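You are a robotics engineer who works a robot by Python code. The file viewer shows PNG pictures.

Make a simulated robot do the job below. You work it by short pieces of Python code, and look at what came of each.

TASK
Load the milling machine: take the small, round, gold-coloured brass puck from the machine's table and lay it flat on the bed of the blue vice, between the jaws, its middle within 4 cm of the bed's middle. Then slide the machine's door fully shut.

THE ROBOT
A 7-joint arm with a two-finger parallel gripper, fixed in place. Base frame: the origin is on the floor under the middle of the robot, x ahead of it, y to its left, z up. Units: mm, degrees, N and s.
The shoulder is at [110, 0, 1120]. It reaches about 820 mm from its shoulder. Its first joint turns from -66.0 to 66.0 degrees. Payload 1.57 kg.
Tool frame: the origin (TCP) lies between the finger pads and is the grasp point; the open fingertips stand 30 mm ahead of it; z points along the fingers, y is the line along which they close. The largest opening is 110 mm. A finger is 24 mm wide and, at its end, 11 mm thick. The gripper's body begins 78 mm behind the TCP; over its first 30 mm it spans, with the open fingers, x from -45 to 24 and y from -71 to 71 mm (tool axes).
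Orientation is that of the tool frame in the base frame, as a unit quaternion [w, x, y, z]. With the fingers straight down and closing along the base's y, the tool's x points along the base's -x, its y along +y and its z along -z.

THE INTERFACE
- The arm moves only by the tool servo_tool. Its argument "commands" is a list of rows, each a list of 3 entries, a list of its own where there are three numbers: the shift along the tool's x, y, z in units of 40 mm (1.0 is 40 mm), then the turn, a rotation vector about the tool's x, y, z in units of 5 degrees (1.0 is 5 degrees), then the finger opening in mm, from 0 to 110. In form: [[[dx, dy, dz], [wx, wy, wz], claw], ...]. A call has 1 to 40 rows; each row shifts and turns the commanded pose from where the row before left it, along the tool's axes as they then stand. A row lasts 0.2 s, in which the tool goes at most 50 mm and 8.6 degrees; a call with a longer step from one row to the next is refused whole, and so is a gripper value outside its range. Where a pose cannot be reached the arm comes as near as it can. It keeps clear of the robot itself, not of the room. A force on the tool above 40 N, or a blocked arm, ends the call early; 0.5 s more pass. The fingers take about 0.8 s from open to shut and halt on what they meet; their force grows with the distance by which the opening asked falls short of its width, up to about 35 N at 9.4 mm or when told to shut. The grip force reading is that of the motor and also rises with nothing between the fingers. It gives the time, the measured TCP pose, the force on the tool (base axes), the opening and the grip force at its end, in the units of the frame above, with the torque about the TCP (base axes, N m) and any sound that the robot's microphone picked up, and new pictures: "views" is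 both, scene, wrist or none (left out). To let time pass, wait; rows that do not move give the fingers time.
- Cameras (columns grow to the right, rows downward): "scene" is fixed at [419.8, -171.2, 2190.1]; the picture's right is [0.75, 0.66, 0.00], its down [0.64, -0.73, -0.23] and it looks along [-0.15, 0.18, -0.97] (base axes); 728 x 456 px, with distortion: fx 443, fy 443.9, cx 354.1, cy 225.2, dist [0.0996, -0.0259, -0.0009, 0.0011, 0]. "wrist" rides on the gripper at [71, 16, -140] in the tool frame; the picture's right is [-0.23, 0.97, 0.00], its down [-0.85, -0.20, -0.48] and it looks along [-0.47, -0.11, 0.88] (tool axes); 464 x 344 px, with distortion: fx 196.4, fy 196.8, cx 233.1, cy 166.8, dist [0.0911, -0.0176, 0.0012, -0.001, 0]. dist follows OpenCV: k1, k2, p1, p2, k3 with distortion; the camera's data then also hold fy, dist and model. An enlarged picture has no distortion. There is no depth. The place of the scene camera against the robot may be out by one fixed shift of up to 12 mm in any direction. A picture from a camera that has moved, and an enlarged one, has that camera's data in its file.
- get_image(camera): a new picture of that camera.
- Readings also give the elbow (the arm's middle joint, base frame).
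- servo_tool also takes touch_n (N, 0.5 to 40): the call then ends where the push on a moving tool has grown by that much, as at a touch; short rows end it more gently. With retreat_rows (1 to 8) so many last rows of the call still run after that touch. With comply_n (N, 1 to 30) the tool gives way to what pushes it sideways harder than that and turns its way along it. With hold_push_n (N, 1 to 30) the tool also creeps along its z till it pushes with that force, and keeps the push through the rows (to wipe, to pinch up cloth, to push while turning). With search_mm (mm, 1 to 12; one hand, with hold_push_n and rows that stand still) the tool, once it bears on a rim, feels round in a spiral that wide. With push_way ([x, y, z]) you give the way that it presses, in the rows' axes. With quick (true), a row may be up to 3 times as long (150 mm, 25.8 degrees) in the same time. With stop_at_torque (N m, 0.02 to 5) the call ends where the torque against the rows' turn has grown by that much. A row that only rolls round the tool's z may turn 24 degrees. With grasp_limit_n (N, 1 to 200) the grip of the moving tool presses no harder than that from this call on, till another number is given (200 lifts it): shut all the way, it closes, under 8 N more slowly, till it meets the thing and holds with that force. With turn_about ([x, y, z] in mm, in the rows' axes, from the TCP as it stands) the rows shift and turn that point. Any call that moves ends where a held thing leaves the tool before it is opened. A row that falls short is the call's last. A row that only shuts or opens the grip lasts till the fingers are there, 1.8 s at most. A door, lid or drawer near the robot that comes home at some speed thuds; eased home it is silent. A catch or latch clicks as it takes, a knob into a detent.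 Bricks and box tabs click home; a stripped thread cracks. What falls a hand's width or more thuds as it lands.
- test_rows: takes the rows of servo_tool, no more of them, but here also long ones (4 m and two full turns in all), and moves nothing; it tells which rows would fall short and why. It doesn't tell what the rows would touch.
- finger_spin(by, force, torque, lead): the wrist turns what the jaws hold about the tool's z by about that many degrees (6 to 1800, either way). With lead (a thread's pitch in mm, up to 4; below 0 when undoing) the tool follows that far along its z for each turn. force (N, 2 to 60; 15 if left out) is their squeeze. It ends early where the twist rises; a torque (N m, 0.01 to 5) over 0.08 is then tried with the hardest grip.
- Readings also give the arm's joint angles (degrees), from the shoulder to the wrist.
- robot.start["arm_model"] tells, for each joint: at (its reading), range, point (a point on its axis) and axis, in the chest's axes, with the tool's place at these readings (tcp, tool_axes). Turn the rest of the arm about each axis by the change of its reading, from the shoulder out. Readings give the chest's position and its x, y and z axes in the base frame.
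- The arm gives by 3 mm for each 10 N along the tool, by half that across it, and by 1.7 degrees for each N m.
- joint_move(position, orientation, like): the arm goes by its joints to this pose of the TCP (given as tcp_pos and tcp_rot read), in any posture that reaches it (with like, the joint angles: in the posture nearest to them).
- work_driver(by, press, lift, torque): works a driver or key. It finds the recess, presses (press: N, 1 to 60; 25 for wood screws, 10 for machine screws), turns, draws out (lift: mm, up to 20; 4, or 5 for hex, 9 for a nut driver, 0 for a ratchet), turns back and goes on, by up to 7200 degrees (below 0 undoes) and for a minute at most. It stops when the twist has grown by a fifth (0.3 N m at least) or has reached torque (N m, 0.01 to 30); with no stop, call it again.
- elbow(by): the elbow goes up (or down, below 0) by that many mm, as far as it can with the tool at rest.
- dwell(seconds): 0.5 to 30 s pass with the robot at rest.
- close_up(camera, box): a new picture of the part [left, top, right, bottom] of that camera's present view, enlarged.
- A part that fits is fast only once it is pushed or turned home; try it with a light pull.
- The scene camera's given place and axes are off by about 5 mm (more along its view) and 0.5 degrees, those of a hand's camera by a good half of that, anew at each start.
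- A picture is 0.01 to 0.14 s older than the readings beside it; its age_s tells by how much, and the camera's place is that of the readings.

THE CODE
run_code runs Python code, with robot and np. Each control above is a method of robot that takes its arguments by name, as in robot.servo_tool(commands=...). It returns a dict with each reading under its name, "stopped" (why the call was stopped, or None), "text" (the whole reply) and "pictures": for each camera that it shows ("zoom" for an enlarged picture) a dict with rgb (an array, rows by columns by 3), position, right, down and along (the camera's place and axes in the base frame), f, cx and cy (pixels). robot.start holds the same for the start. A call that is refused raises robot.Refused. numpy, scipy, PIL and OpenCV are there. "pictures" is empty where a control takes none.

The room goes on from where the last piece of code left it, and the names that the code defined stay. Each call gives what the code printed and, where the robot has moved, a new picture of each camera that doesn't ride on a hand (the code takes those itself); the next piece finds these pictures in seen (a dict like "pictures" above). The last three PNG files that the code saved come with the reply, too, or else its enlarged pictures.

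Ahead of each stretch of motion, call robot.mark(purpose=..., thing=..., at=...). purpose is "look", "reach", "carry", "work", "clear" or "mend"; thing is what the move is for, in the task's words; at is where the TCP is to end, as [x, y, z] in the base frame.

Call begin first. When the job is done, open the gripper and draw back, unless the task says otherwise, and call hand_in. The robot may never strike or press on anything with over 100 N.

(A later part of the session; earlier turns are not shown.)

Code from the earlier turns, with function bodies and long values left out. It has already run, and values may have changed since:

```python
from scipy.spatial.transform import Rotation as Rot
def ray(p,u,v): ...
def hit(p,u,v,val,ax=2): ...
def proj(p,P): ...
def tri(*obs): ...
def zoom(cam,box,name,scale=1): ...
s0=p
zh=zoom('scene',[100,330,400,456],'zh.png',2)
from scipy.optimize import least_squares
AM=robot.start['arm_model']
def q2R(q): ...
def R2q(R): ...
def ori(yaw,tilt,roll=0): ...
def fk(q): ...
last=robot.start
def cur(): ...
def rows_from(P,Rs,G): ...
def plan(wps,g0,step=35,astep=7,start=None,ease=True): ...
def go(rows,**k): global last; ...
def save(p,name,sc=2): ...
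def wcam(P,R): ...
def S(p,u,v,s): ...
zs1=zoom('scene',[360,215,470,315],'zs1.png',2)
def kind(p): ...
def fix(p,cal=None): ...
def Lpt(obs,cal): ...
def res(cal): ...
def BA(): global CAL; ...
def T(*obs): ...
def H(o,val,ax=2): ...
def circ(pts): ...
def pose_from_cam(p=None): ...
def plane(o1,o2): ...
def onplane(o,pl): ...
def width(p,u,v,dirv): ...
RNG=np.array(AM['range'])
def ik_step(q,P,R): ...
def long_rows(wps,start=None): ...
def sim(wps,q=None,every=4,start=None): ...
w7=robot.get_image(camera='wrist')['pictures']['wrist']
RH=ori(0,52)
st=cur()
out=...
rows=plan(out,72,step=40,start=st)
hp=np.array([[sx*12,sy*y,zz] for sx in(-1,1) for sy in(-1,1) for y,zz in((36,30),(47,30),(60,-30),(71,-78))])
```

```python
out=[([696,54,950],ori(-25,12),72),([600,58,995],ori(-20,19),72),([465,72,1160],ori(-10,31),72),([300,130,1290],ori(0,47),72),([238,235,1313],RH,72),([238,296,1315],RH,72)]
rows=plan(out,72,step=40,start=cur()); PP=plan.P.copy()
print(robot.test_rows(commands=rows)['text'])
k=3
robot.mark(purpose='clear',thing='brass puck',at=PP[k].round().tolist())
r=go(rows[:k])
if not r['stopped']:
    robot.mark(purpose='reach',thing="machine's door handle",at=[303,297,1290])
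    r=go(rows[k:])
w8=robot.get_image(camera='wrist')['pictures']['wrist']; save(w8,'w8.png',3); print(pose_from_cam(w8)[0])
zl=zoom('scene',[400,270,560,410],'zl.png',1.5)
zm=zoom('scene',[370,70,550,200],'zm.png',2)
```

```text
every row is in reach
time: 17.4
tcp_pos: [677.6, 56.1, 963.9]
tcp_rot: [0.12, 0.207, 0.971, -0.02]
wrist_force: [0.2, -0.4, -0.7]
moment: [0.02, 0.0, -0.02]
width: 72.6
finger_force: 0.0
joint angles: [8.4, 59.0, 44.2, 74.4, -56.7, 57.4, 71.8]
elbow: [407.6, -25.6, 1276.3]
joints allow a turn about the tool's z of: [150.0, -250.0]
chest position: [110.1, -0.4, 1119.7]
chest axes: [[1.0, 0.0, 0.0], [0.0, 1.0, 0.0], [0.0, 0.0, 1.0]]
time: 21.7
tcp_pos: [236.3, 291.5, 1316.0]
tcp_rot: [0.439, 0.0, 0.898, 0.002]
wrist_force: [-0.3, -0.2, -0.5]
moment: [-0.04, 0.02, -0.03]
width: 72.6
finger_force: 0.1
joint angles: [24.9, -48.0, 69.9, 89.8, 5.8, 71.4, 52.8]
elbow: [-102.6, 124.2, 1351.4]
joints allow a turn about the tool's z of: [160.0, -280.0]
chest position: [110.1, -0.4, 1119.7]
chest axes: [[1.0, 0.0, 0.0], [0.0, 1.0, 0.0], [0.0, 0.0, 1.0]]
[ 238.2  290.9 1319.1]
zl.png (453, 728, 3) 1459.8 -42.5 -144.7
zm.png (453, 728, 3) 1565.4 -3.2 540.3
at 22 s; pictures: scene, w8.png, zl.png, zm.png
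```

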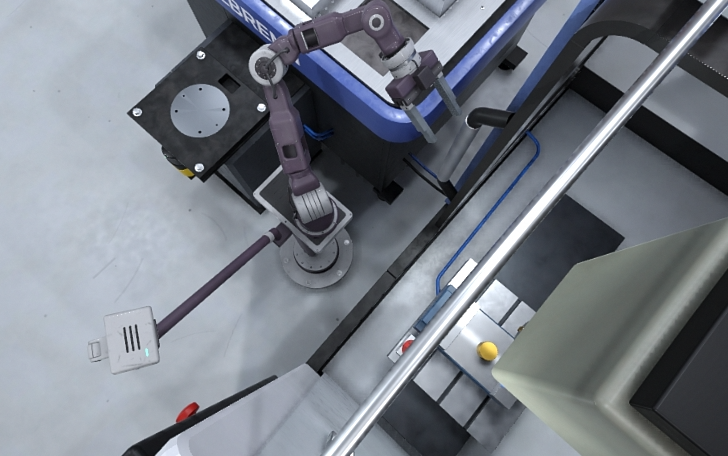

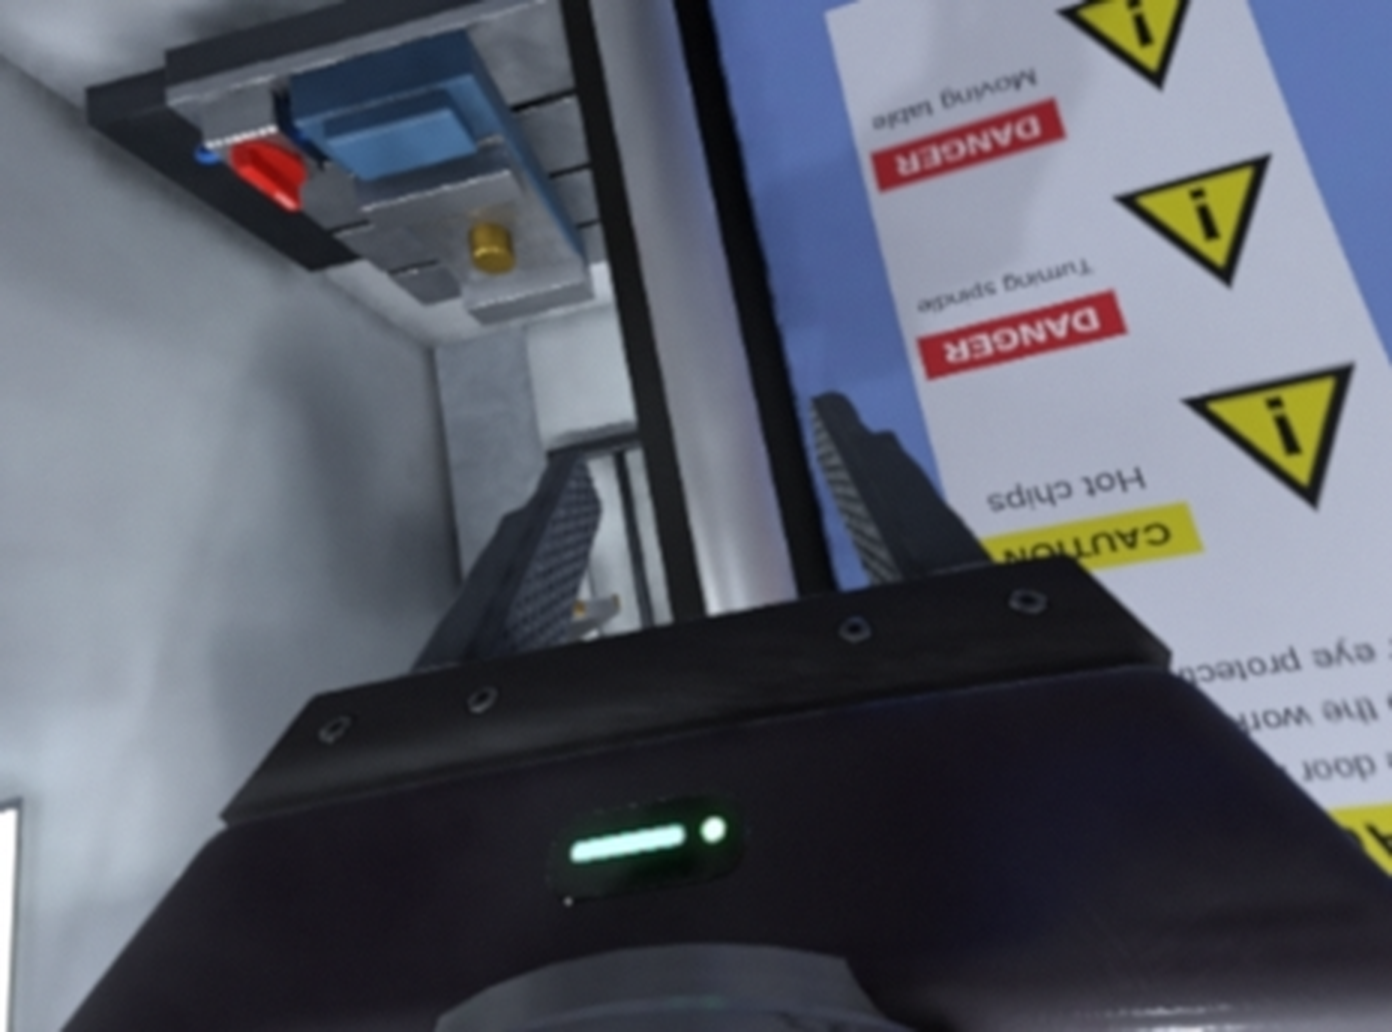

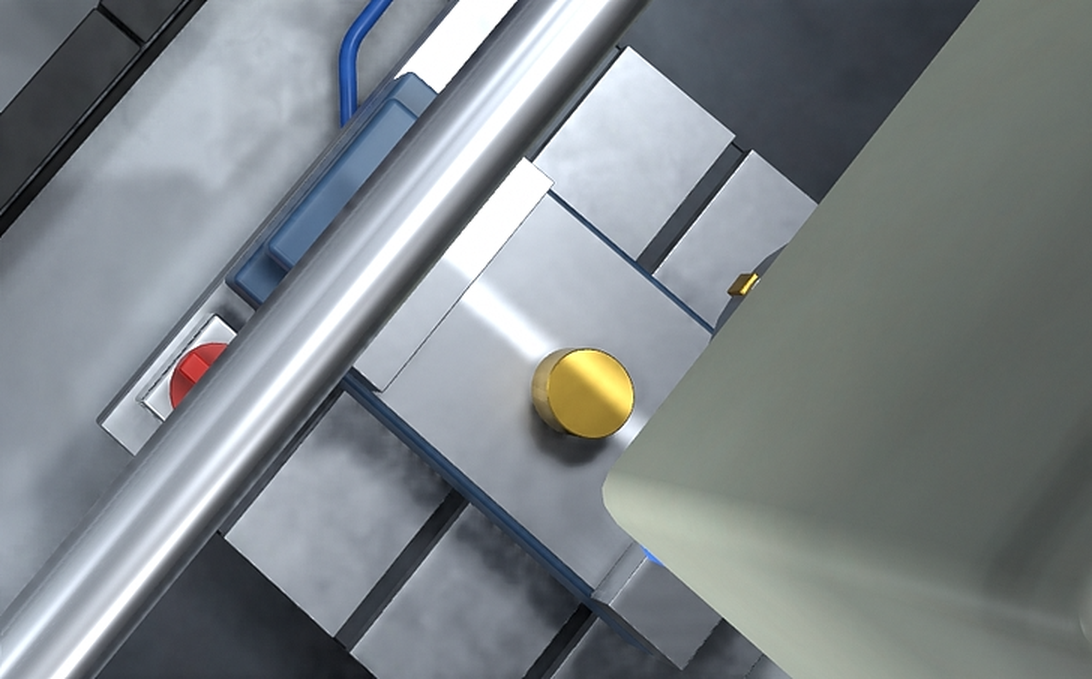

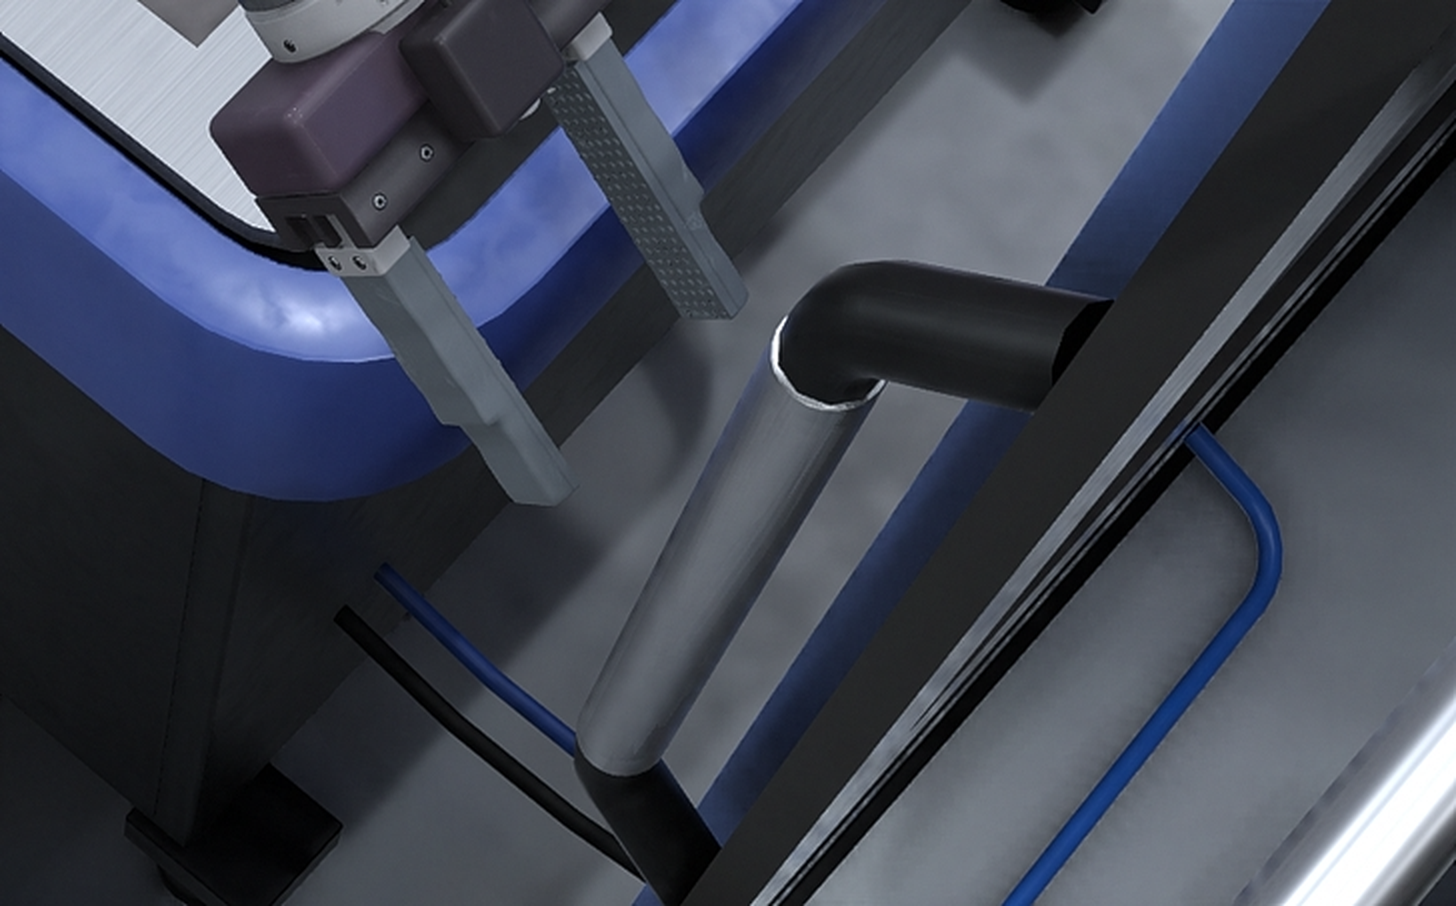

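```python
print('puck',H(S(zl,591,393,1.5),899))
def midplane(a,b):
    n1,d1=a;n2,d2=b
    if n1@n2<0:n2,d2=-n2,-d2
    n=n1+n2;k=np.linalg.norm(n);return n/k,(d1+d2)/k
pw_=midplane(plane(S(w8,592,5,3),S(w8,705,612,3)),plane(S(w8,674,5,3),S(w8,797,596,3)))
ps_=midplane(plane(S(zm,577,728,2),S(zm,770,345,2)),plane(S(zm,660,758,2),S(zm,882,392,2)))
for zz in(1100,1200,1290,1350):
    X=np.linalg.solve(np.array([pw_[0],ps_[0],[0,0,1]]),[pw_[1],ps_[1],zz]); a=plane(S(w8,592,5,3),S(w8,705,612,3)); print(X,abs(a[0]@X-a[1]))
P,R=cur()
for sy,o in((1,S(zm,730,319,2)),(-1,S(zm,575,488,2))):
    X=P+R.apply([-9,sy*36.3,30]); print('tip',X,H(o,X[2]))
print('sill',H(S(zh,988,457,2),838),H(S(zh,1392,2,2),838),H(S(zs1,910,0,2),838))
print('sill in',H(S(zh,1043,497,2),838),H(S(zh,1432,38,2),838),H(S(zs1,1075,0,2),838))
print('rail',H((s0,340,445),1750),H((s0,712,10),1750))
```

```text
puck [708.5  49.5 899. ]
[ 307.4  294.6 1100. ] 17.945790010760277
[ 307.3  294.7 1200. ] 17.999903680247144
[ 307.3  294.8 1290. ] 18.04860598278532
[ 307.2  294.9 1350. ] 18.081074184477416
tip [ 265.4  327.9 1304.8] [ 265.9  328.5 1304.8]
tip [ 265.6  255.3 1304.5] [ 266.1  252.5 1304.5]
sill [ 351.4 -324.9  838. ] [352.   37.6 838. ] [348.7 272.5 838. ]
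sill in [ 390.8 -319.6  838. ] [384.9  37.2 838. ] [391.4 310.8 838. ]
rail [ 460.1 -247.4 1750. ] [ 462.2  354.3 1750. ]
at 22 s; pictures: none, as the robot has not moved
```

```python
robot.mark(purpose='reach',thing="machine's door handle",at=[304,295,1288])
rows=plan([([304,295,1288],RH,62)],72,step=22)
r=go(rows)
w9=robot.get_image(camera='wrist')['pictures']['wrist']; save(w9,'w9.png',2); print(pose_from_cam(w9)[0])
if not r['stopped'] and np.linalg.norm(r['wrist_force'])<3 and abs(r['tcp_pos'][1]-295)<3.5:
    r=go([[[0,0,0],[0,0,0],0]])
    w10=robot.get_image(camera='wrist')['pictures']['wrist']; save(w10,'w10.png',2)
zn=zoom('scene',[370,70,550,200],'zn.png',2)
```

```text
time: 23.5
tcp_pos: [304.0, 296.9, 1287.2]
tcp_rot: [0.437, 0.0, 0.899, 0.001]
wrist_force: [0.7, 0.7, 0.8]
moment: [-0.01, 0.02, 0.02]
width: 61.6
finger_force: 0.1
joint angles: [34.2, -45.9, 75.2, 95.6, 7.0, 58.9, 50.1]
elbow: [-69.5, 155.7, 1359.1]
joints allow a turn about the tool's z of: [160.0, -270.0]
chest position: [110.1, -0.4, 1119.7]
chest axes: [[1.0, 0.0, 0.0], [0.0, 1.0, 0.0], [0.0, 0.0, 1.0]]
[ 304.2  298.5 1290.4]
time: 24.5
tcp_pos: [305.6, 295.7, 1287.5]
tcp_rot: [0.437, 0.002, 0.899, -0.001]
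wrist_force: [-0.6, -6.5, -0.9]
mean force: [-0.21, -3.09, -0.3]
moment: [-0.02, 0.06, -0.12]
width: 34.8
finger_force: 35.7
joint angles: [34.1, -45.9, 74.9, 95.9, 6.9, 59.1, 50.1]
elbow: [-70.5, 151.9, 1356.4]
joints allow a turn about the tool's z of: [160.0, -270.0]
chest position: [110.1, -0.6, 1119.7]
chest axes: [[1.0, 0.0, 0.0], [0.0, 1.0, 0.0002], [0.0, -0.0002, 1.0]]
zn.png (453, 728, 3) 1565.4 -3.2 540.3
at 25 s; pictures: scene, w9.png, w10.png, zn.png
```

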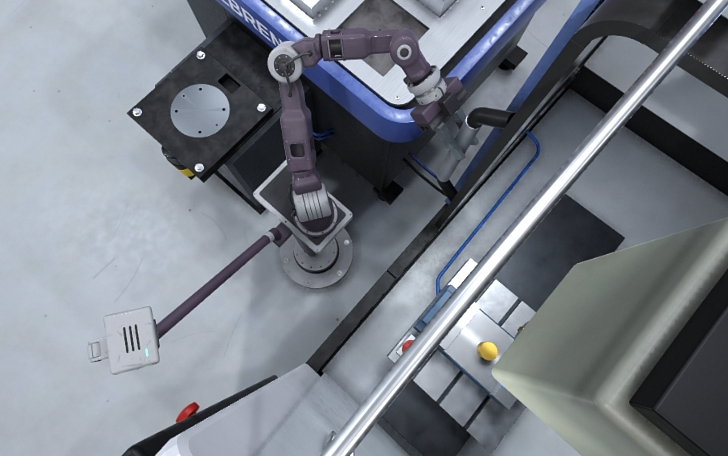

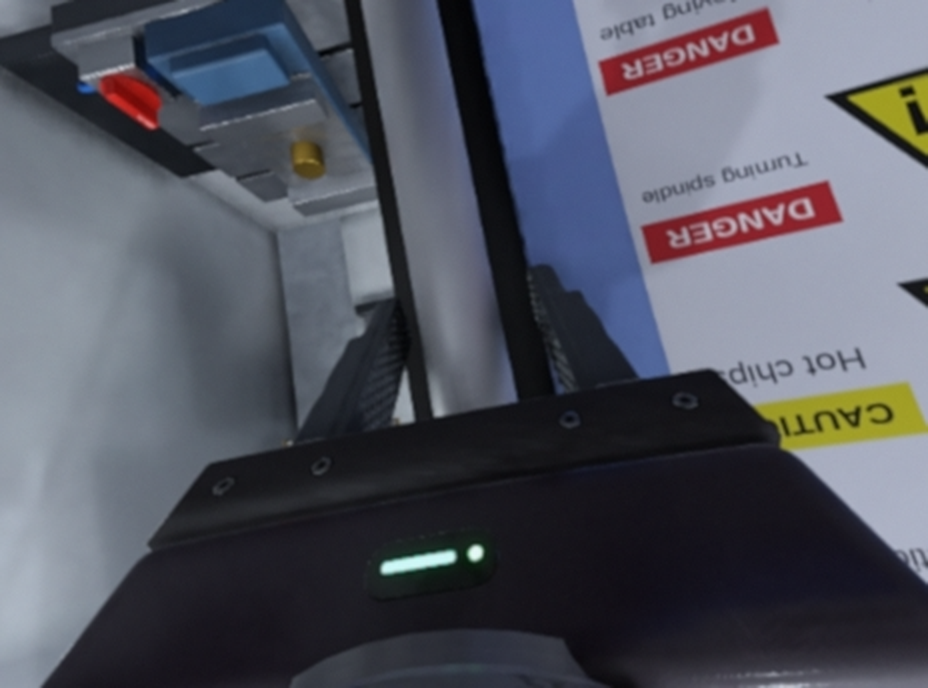

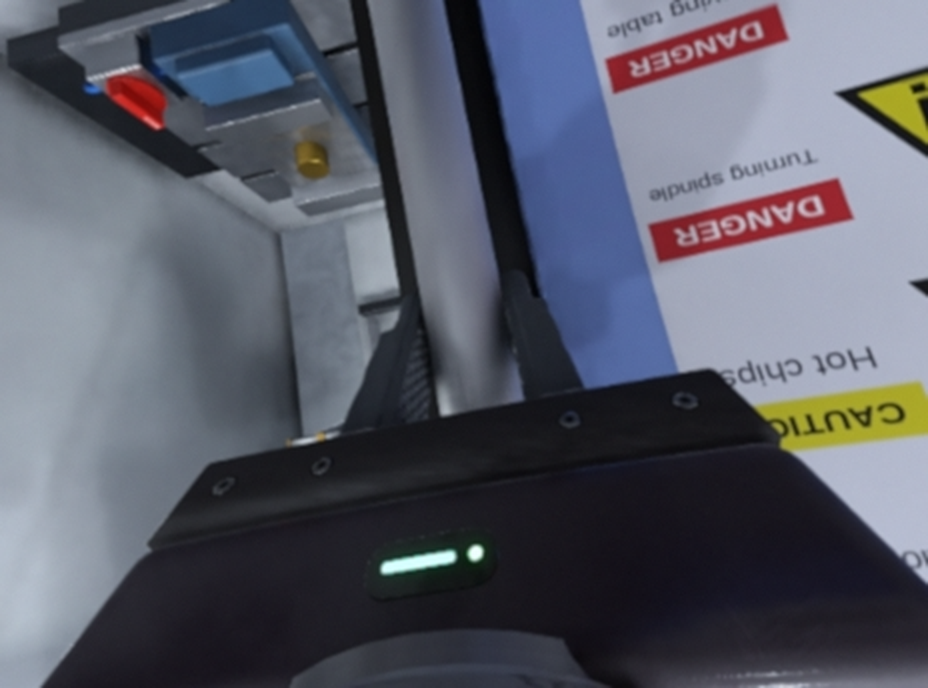

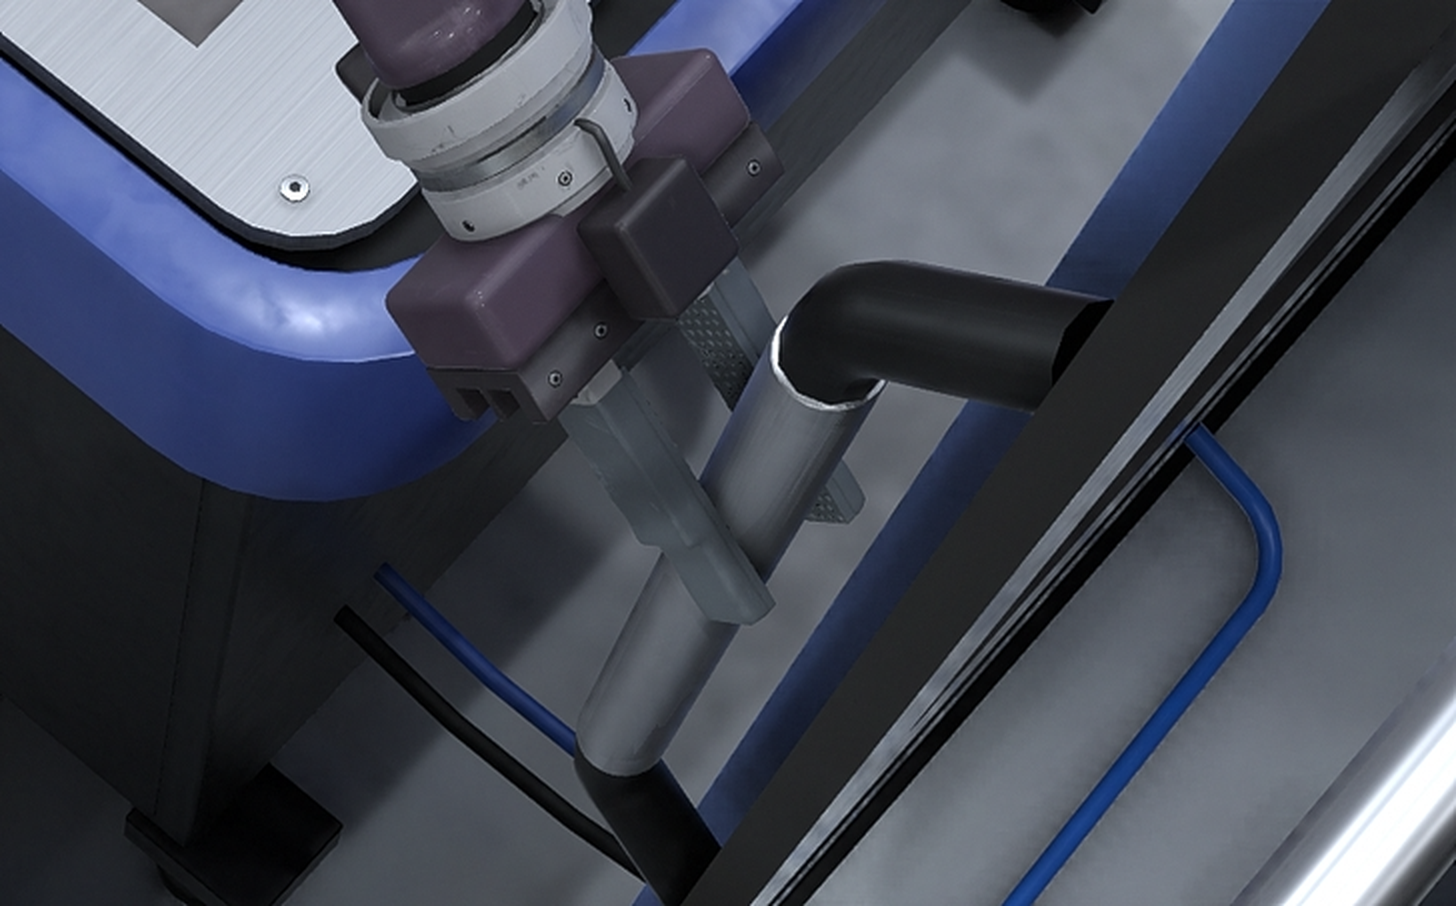

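```python
P,R=cur(); d=RH.inv().apply([0,-1,0])
steps=[3,6,10,14,18]+[20]*22+[17,13,9,5]
print(sum(steps))
rows=[[(d*s/40).tolist(),[0,0,0],0] for s in steps]
t=robot.test_rows(commands=rows+[[(d*1.5).tolist(),[0,0,0],0]])['text']; print(t)
if t.startswith('every'):
    robot.mark(purpose='work',thing="machine's door",at=[305,-275,1288])
    r=go(rows,comply_n=12)
    w11=robot.get_image(camera='wrist')['pictures']['wrist']; save(w11,'w11.png',2); print(pose_from_cam(w11)[0])
    zo=zoom('scene',[130,290,400,456],'zo.png',2)
```

```text
535
every row is in reach
time: 31.1
tcp_pos: [305.9, -234.5, 1286.9]
tcp_rot: [0.441, -0.03, 0.897, 0.015]
wrist_force: [0.3, 6.7, 1.3]
moment: [-0.02, -0.07, 0.58]
width: 34.8
finger_force: 35.0
joint angles: [-31.4, -51.4, -43.0, 110.8, -20.3, 57.5, -16.6]
elbow: [-94.2, -145.4, 1344.4]
joints allow a turn about the tool's z of: [250.0, -190.0]
chest position: [110.1, -0.2, 1119.7]
chest axes: [[1.0, 0.0, 0.0], [0.0, 1.0, -0.0002], [0.0, 0.0002, 1.0]]
[ 305.9 -234.7 1290.3]
zo.png (453, 728, 3) 1217.6 602.2 -169.6
at 31 s; pictures: scene, w11.png, zo.png
```

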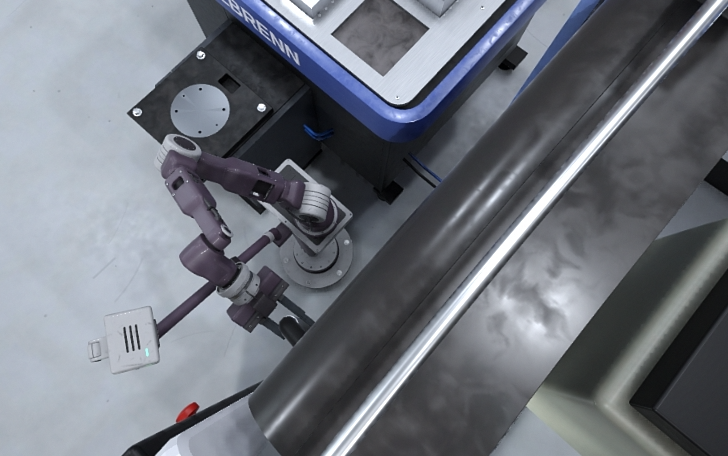

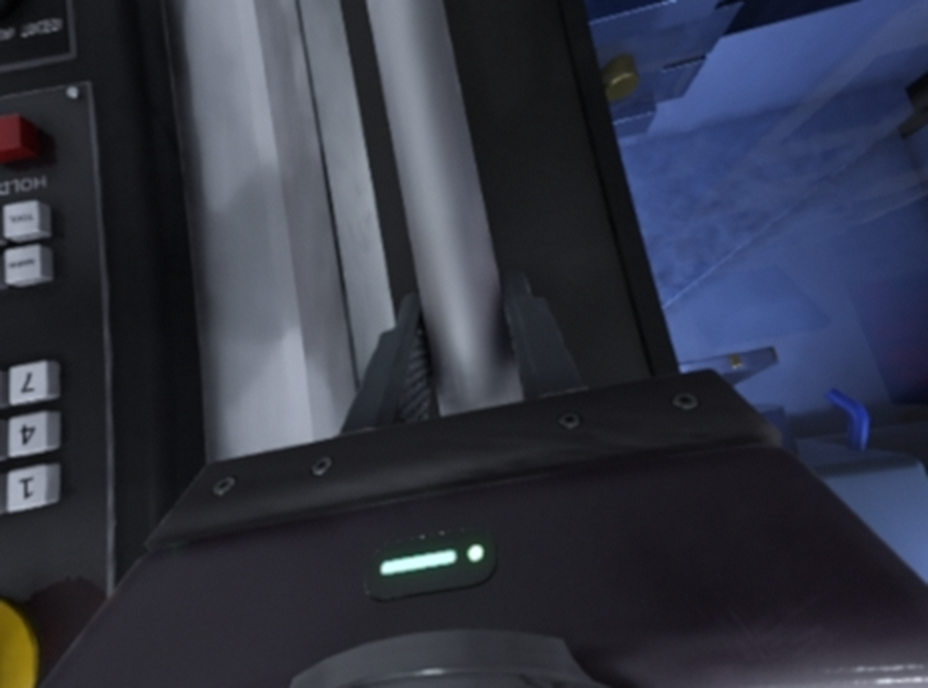

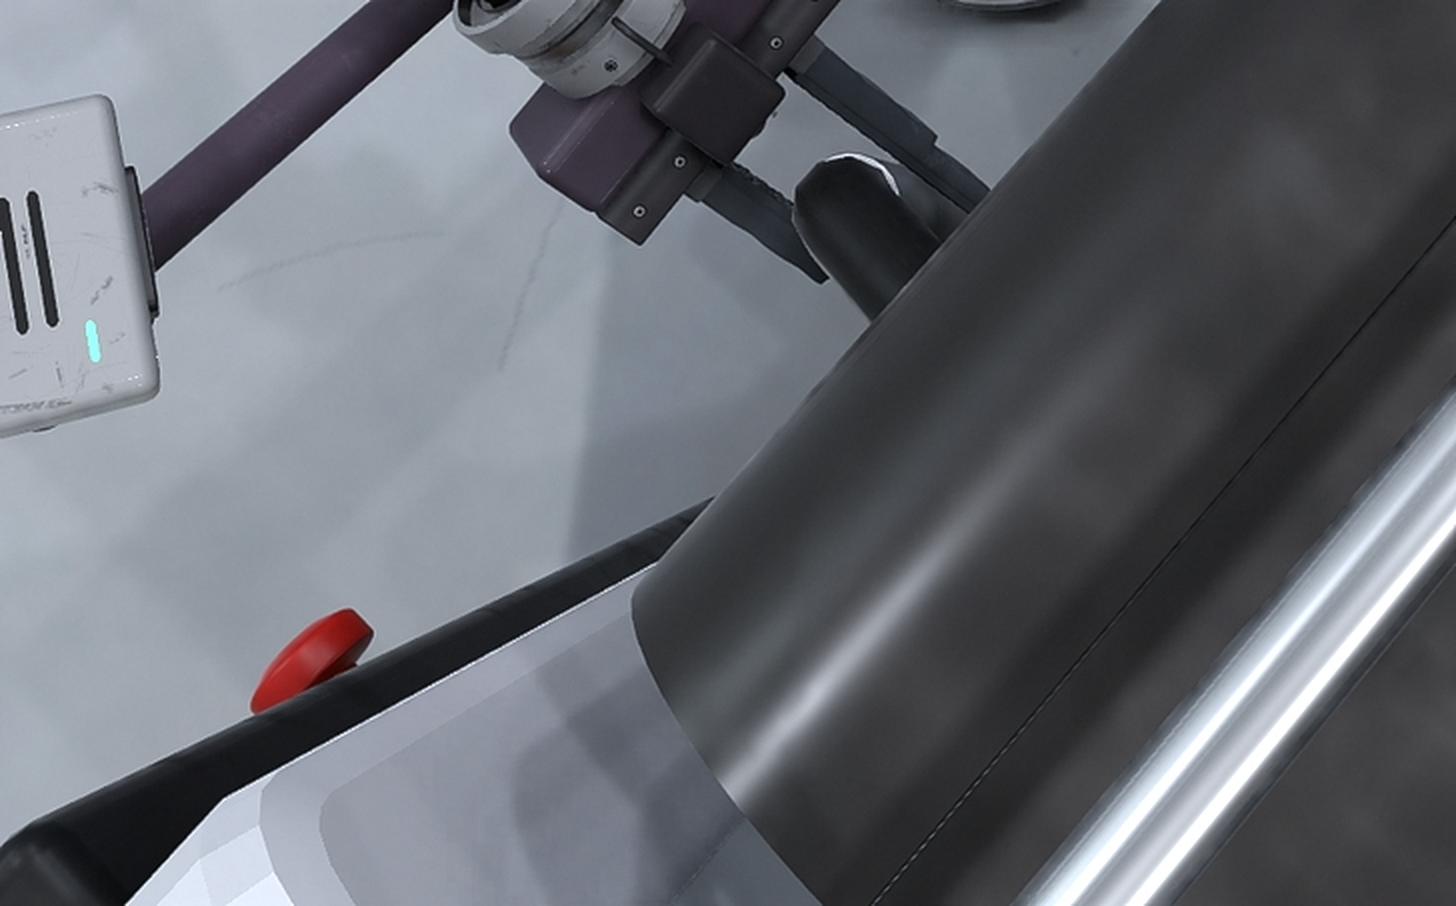

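```python
print('door edge',H(S(w11,370,170,2),368,0),'post',H(S(w11,325,170,2),408,0))
P,R=cur(); d=R.inv().apply([0,-1,0])
steps=[5]*6+[3]*9
rows=[[(d*s/40).tolist(),[0,0,0],0] for s in steps]
r=go(rows,touch_n=18)
w12=robot.get_image(camera='wrist')['pictures']['wrist']; save(w12,'w12.png',2); print(pose_from_cam(w12)[0])
zo=zoom('scene',[130,290,400,456],'zo.png',2)
```

```text
door edge [ 368.  -278.6 1164.5] post [ 408.  -320.2 1130.9]
time: 34.0
tcp_pos: [305.3, -274.4, 1288.2]
tcp_rot: [0.44, -0.028, 0.898, 0.014]
wrist_force: [3.7, 1.3, 0.5]
moment: [-0.15, -0.09, 0.04]
width: 34.8
finger_force: 35.1
joint angles: [-36.5, -52.3, -49.3, 104.1, -22.8, 60.9, -20.3]
elbow: [-85.4, -169.0, 1339.6]
joints allow a turn about the tool's z of: [250.0, -180.0]
chest position: [110.1, -0.4, 1119.7]
chest axes: [[1.0, 0.0, 0.0], [0.0, 1.0, 0.0], [0.0, 0.0, 1.0]]
heard: click
stopped in row 12: the force on the tool changed by as much as was asked; the commanded pose now lies on the row's line, as far along as the tool got
[ 305.9 -275.7 1290.8]
zo.png (453, 728, 3) 1217.6 602.2 -169.6
at 34 s; pictures: scene, w12.png, zo.png
```

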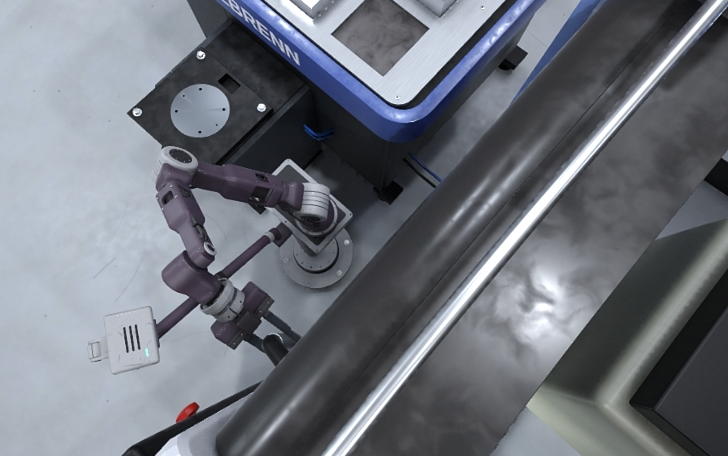

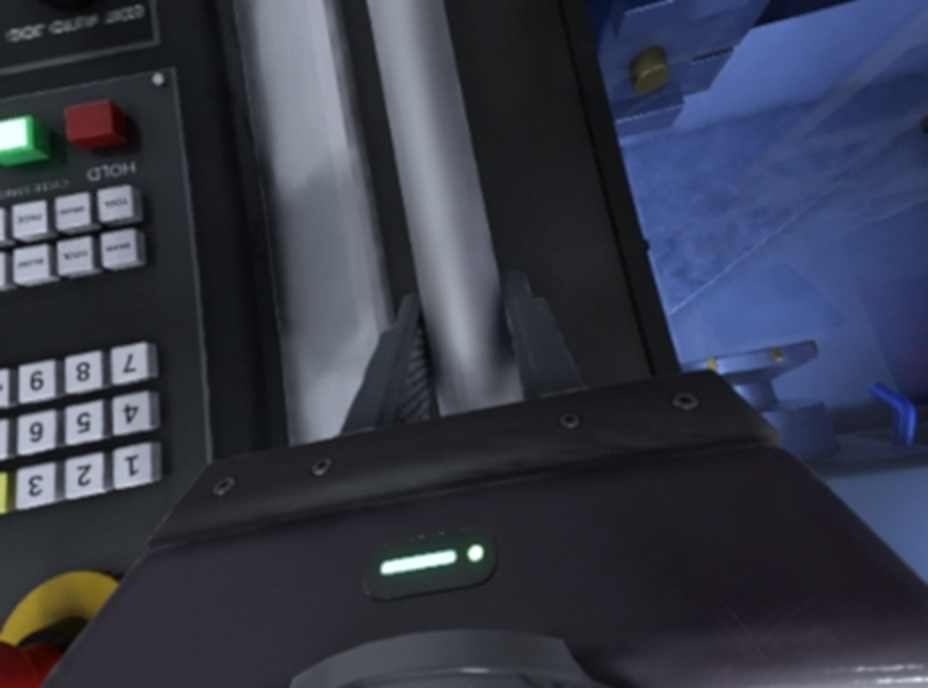

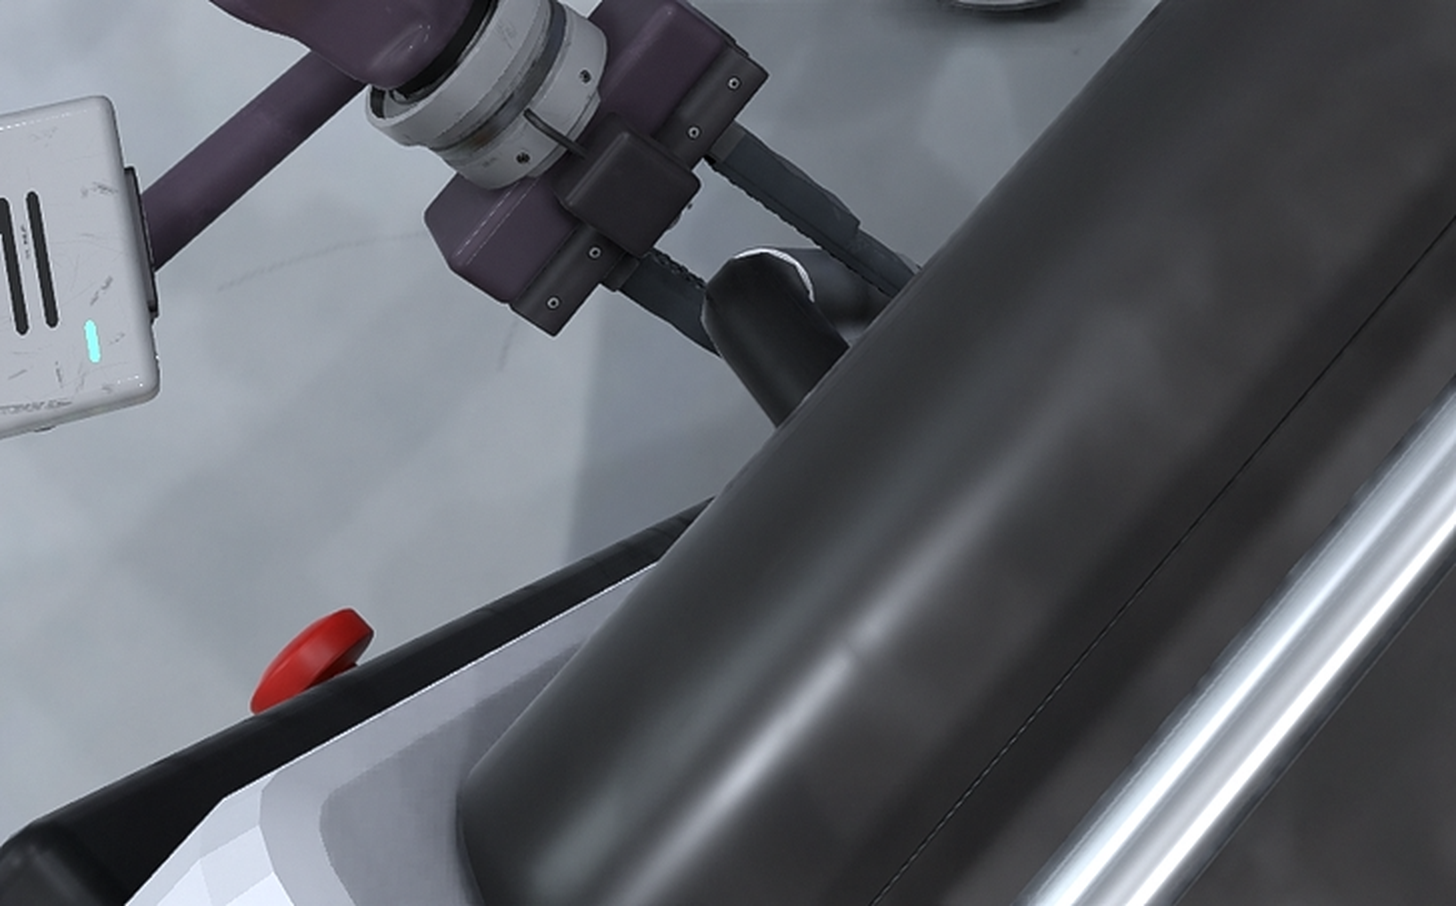

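```python
P,R=cur(); E=P+R.apply([0,0,-100])
robot.mark(purpose='clear',thing="machine's door handle",at=E.round().tolist())
rows=[[[0,0,0],[0,0,0],70]]+plan([(E,R,70)],70,step=28)
t=robot.test_rows(commands=rows)['text']; print(t)
if t.startswith('every'):
    r=go(rows)
w13=robot.get_image(camera='wrist')['pictures']['wrist']; save(w13,'w13.png',3)
zp=zoom('scene',[130,290,400,456],'zp.png',2)
zq=zoom('wrist',[150,0,350,150],'zq.png',2)
```

```text
every row is in reach
time: 36.3
tcp_pos: [225.2, -279.4, 1349.8]
tcp_rot: [0.442, -0.02, 0.897, 0.009]
wrist_force: [-0.4, -0.4, -0.1]
moment: [0.01, 0.0, -0.03]
width: 70.0
finger_force: 0.0
joint angles: [-31.0, -52.9, -41.4, 86.5, -19.3, 81.8, -23.1]
elbow: [-102.3, -147.7, 1336.7]
joints allow a turn about the tool's z of: [230.0, -80.0]
chest position: [110.1, -0.4, 1119.7]
chest axes: [[1.0, 0.0, 0.0], [0.0, 1.0, 0.0], [0.0, 0.0, 1.0]]
zp.png (453, 728, 3) 1217.6 602.2 -169.6
zq.png (348, 464, 3) 466.0 193.8 381.5
at 36 s; pictures: scene, w13.png, zp.png, zq.png
```

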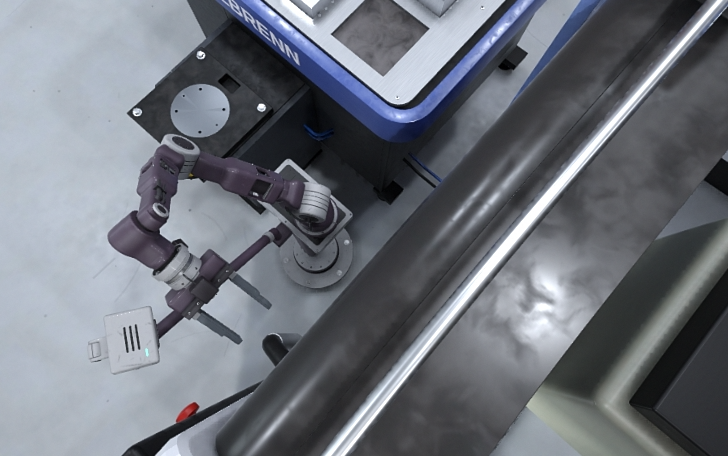

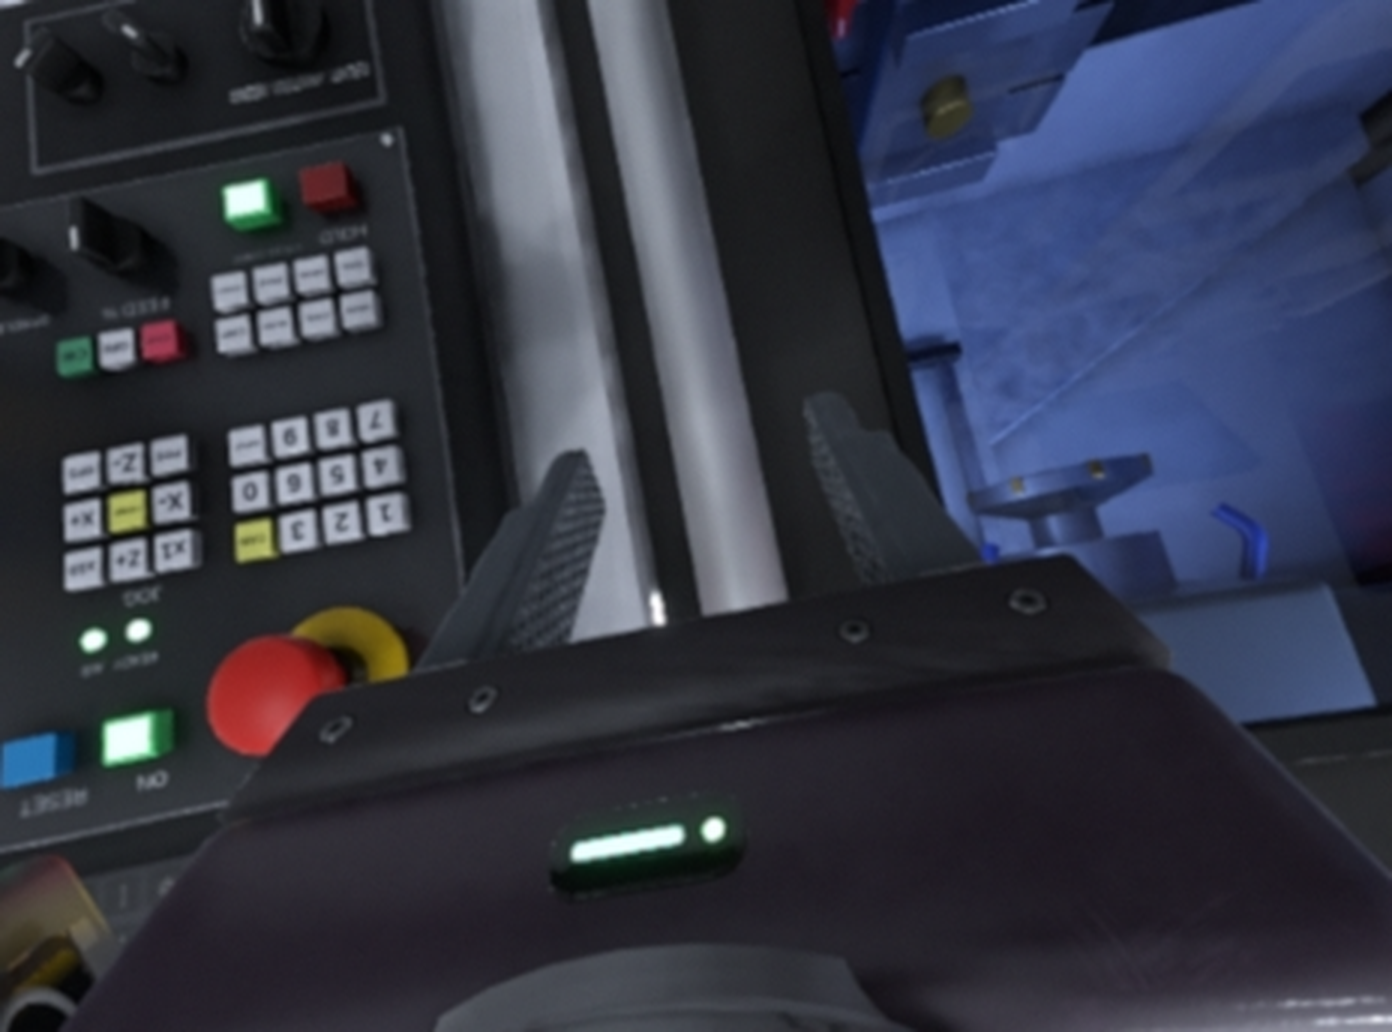

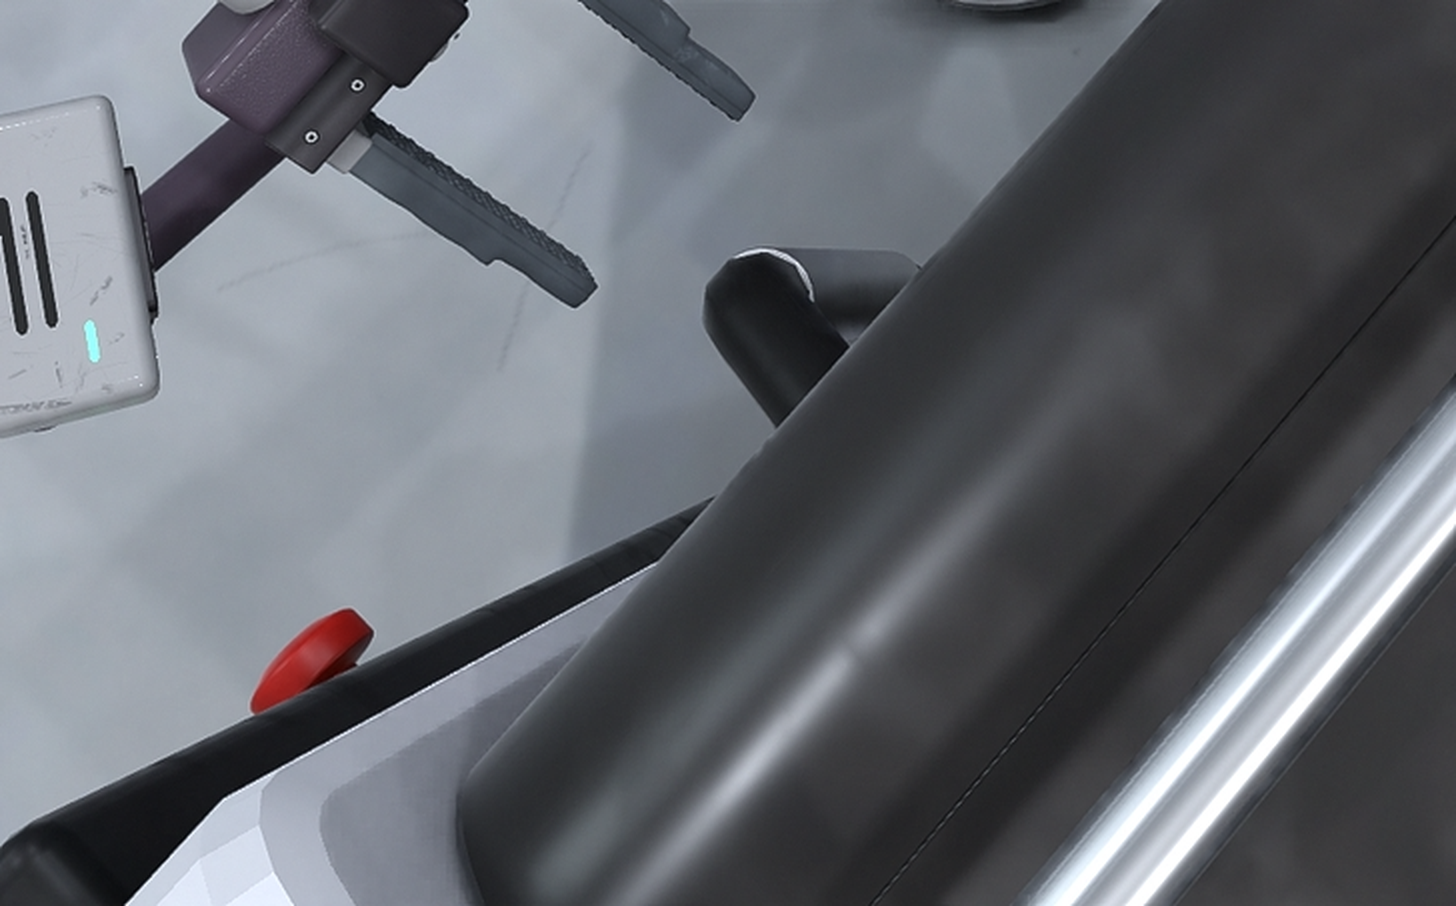

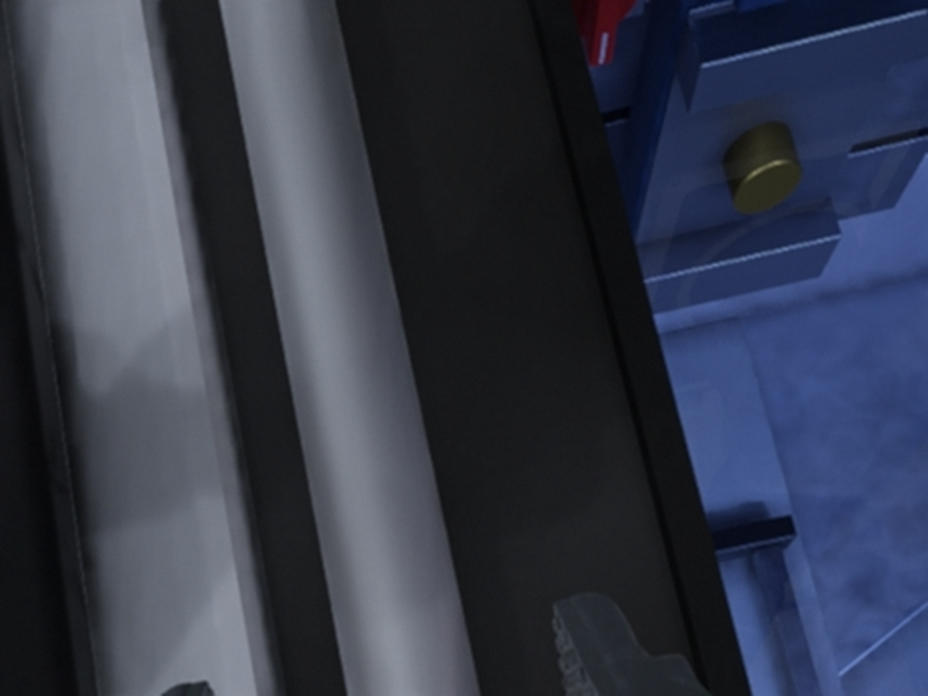

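Request:
hand_in()

```text
Handed in.
```

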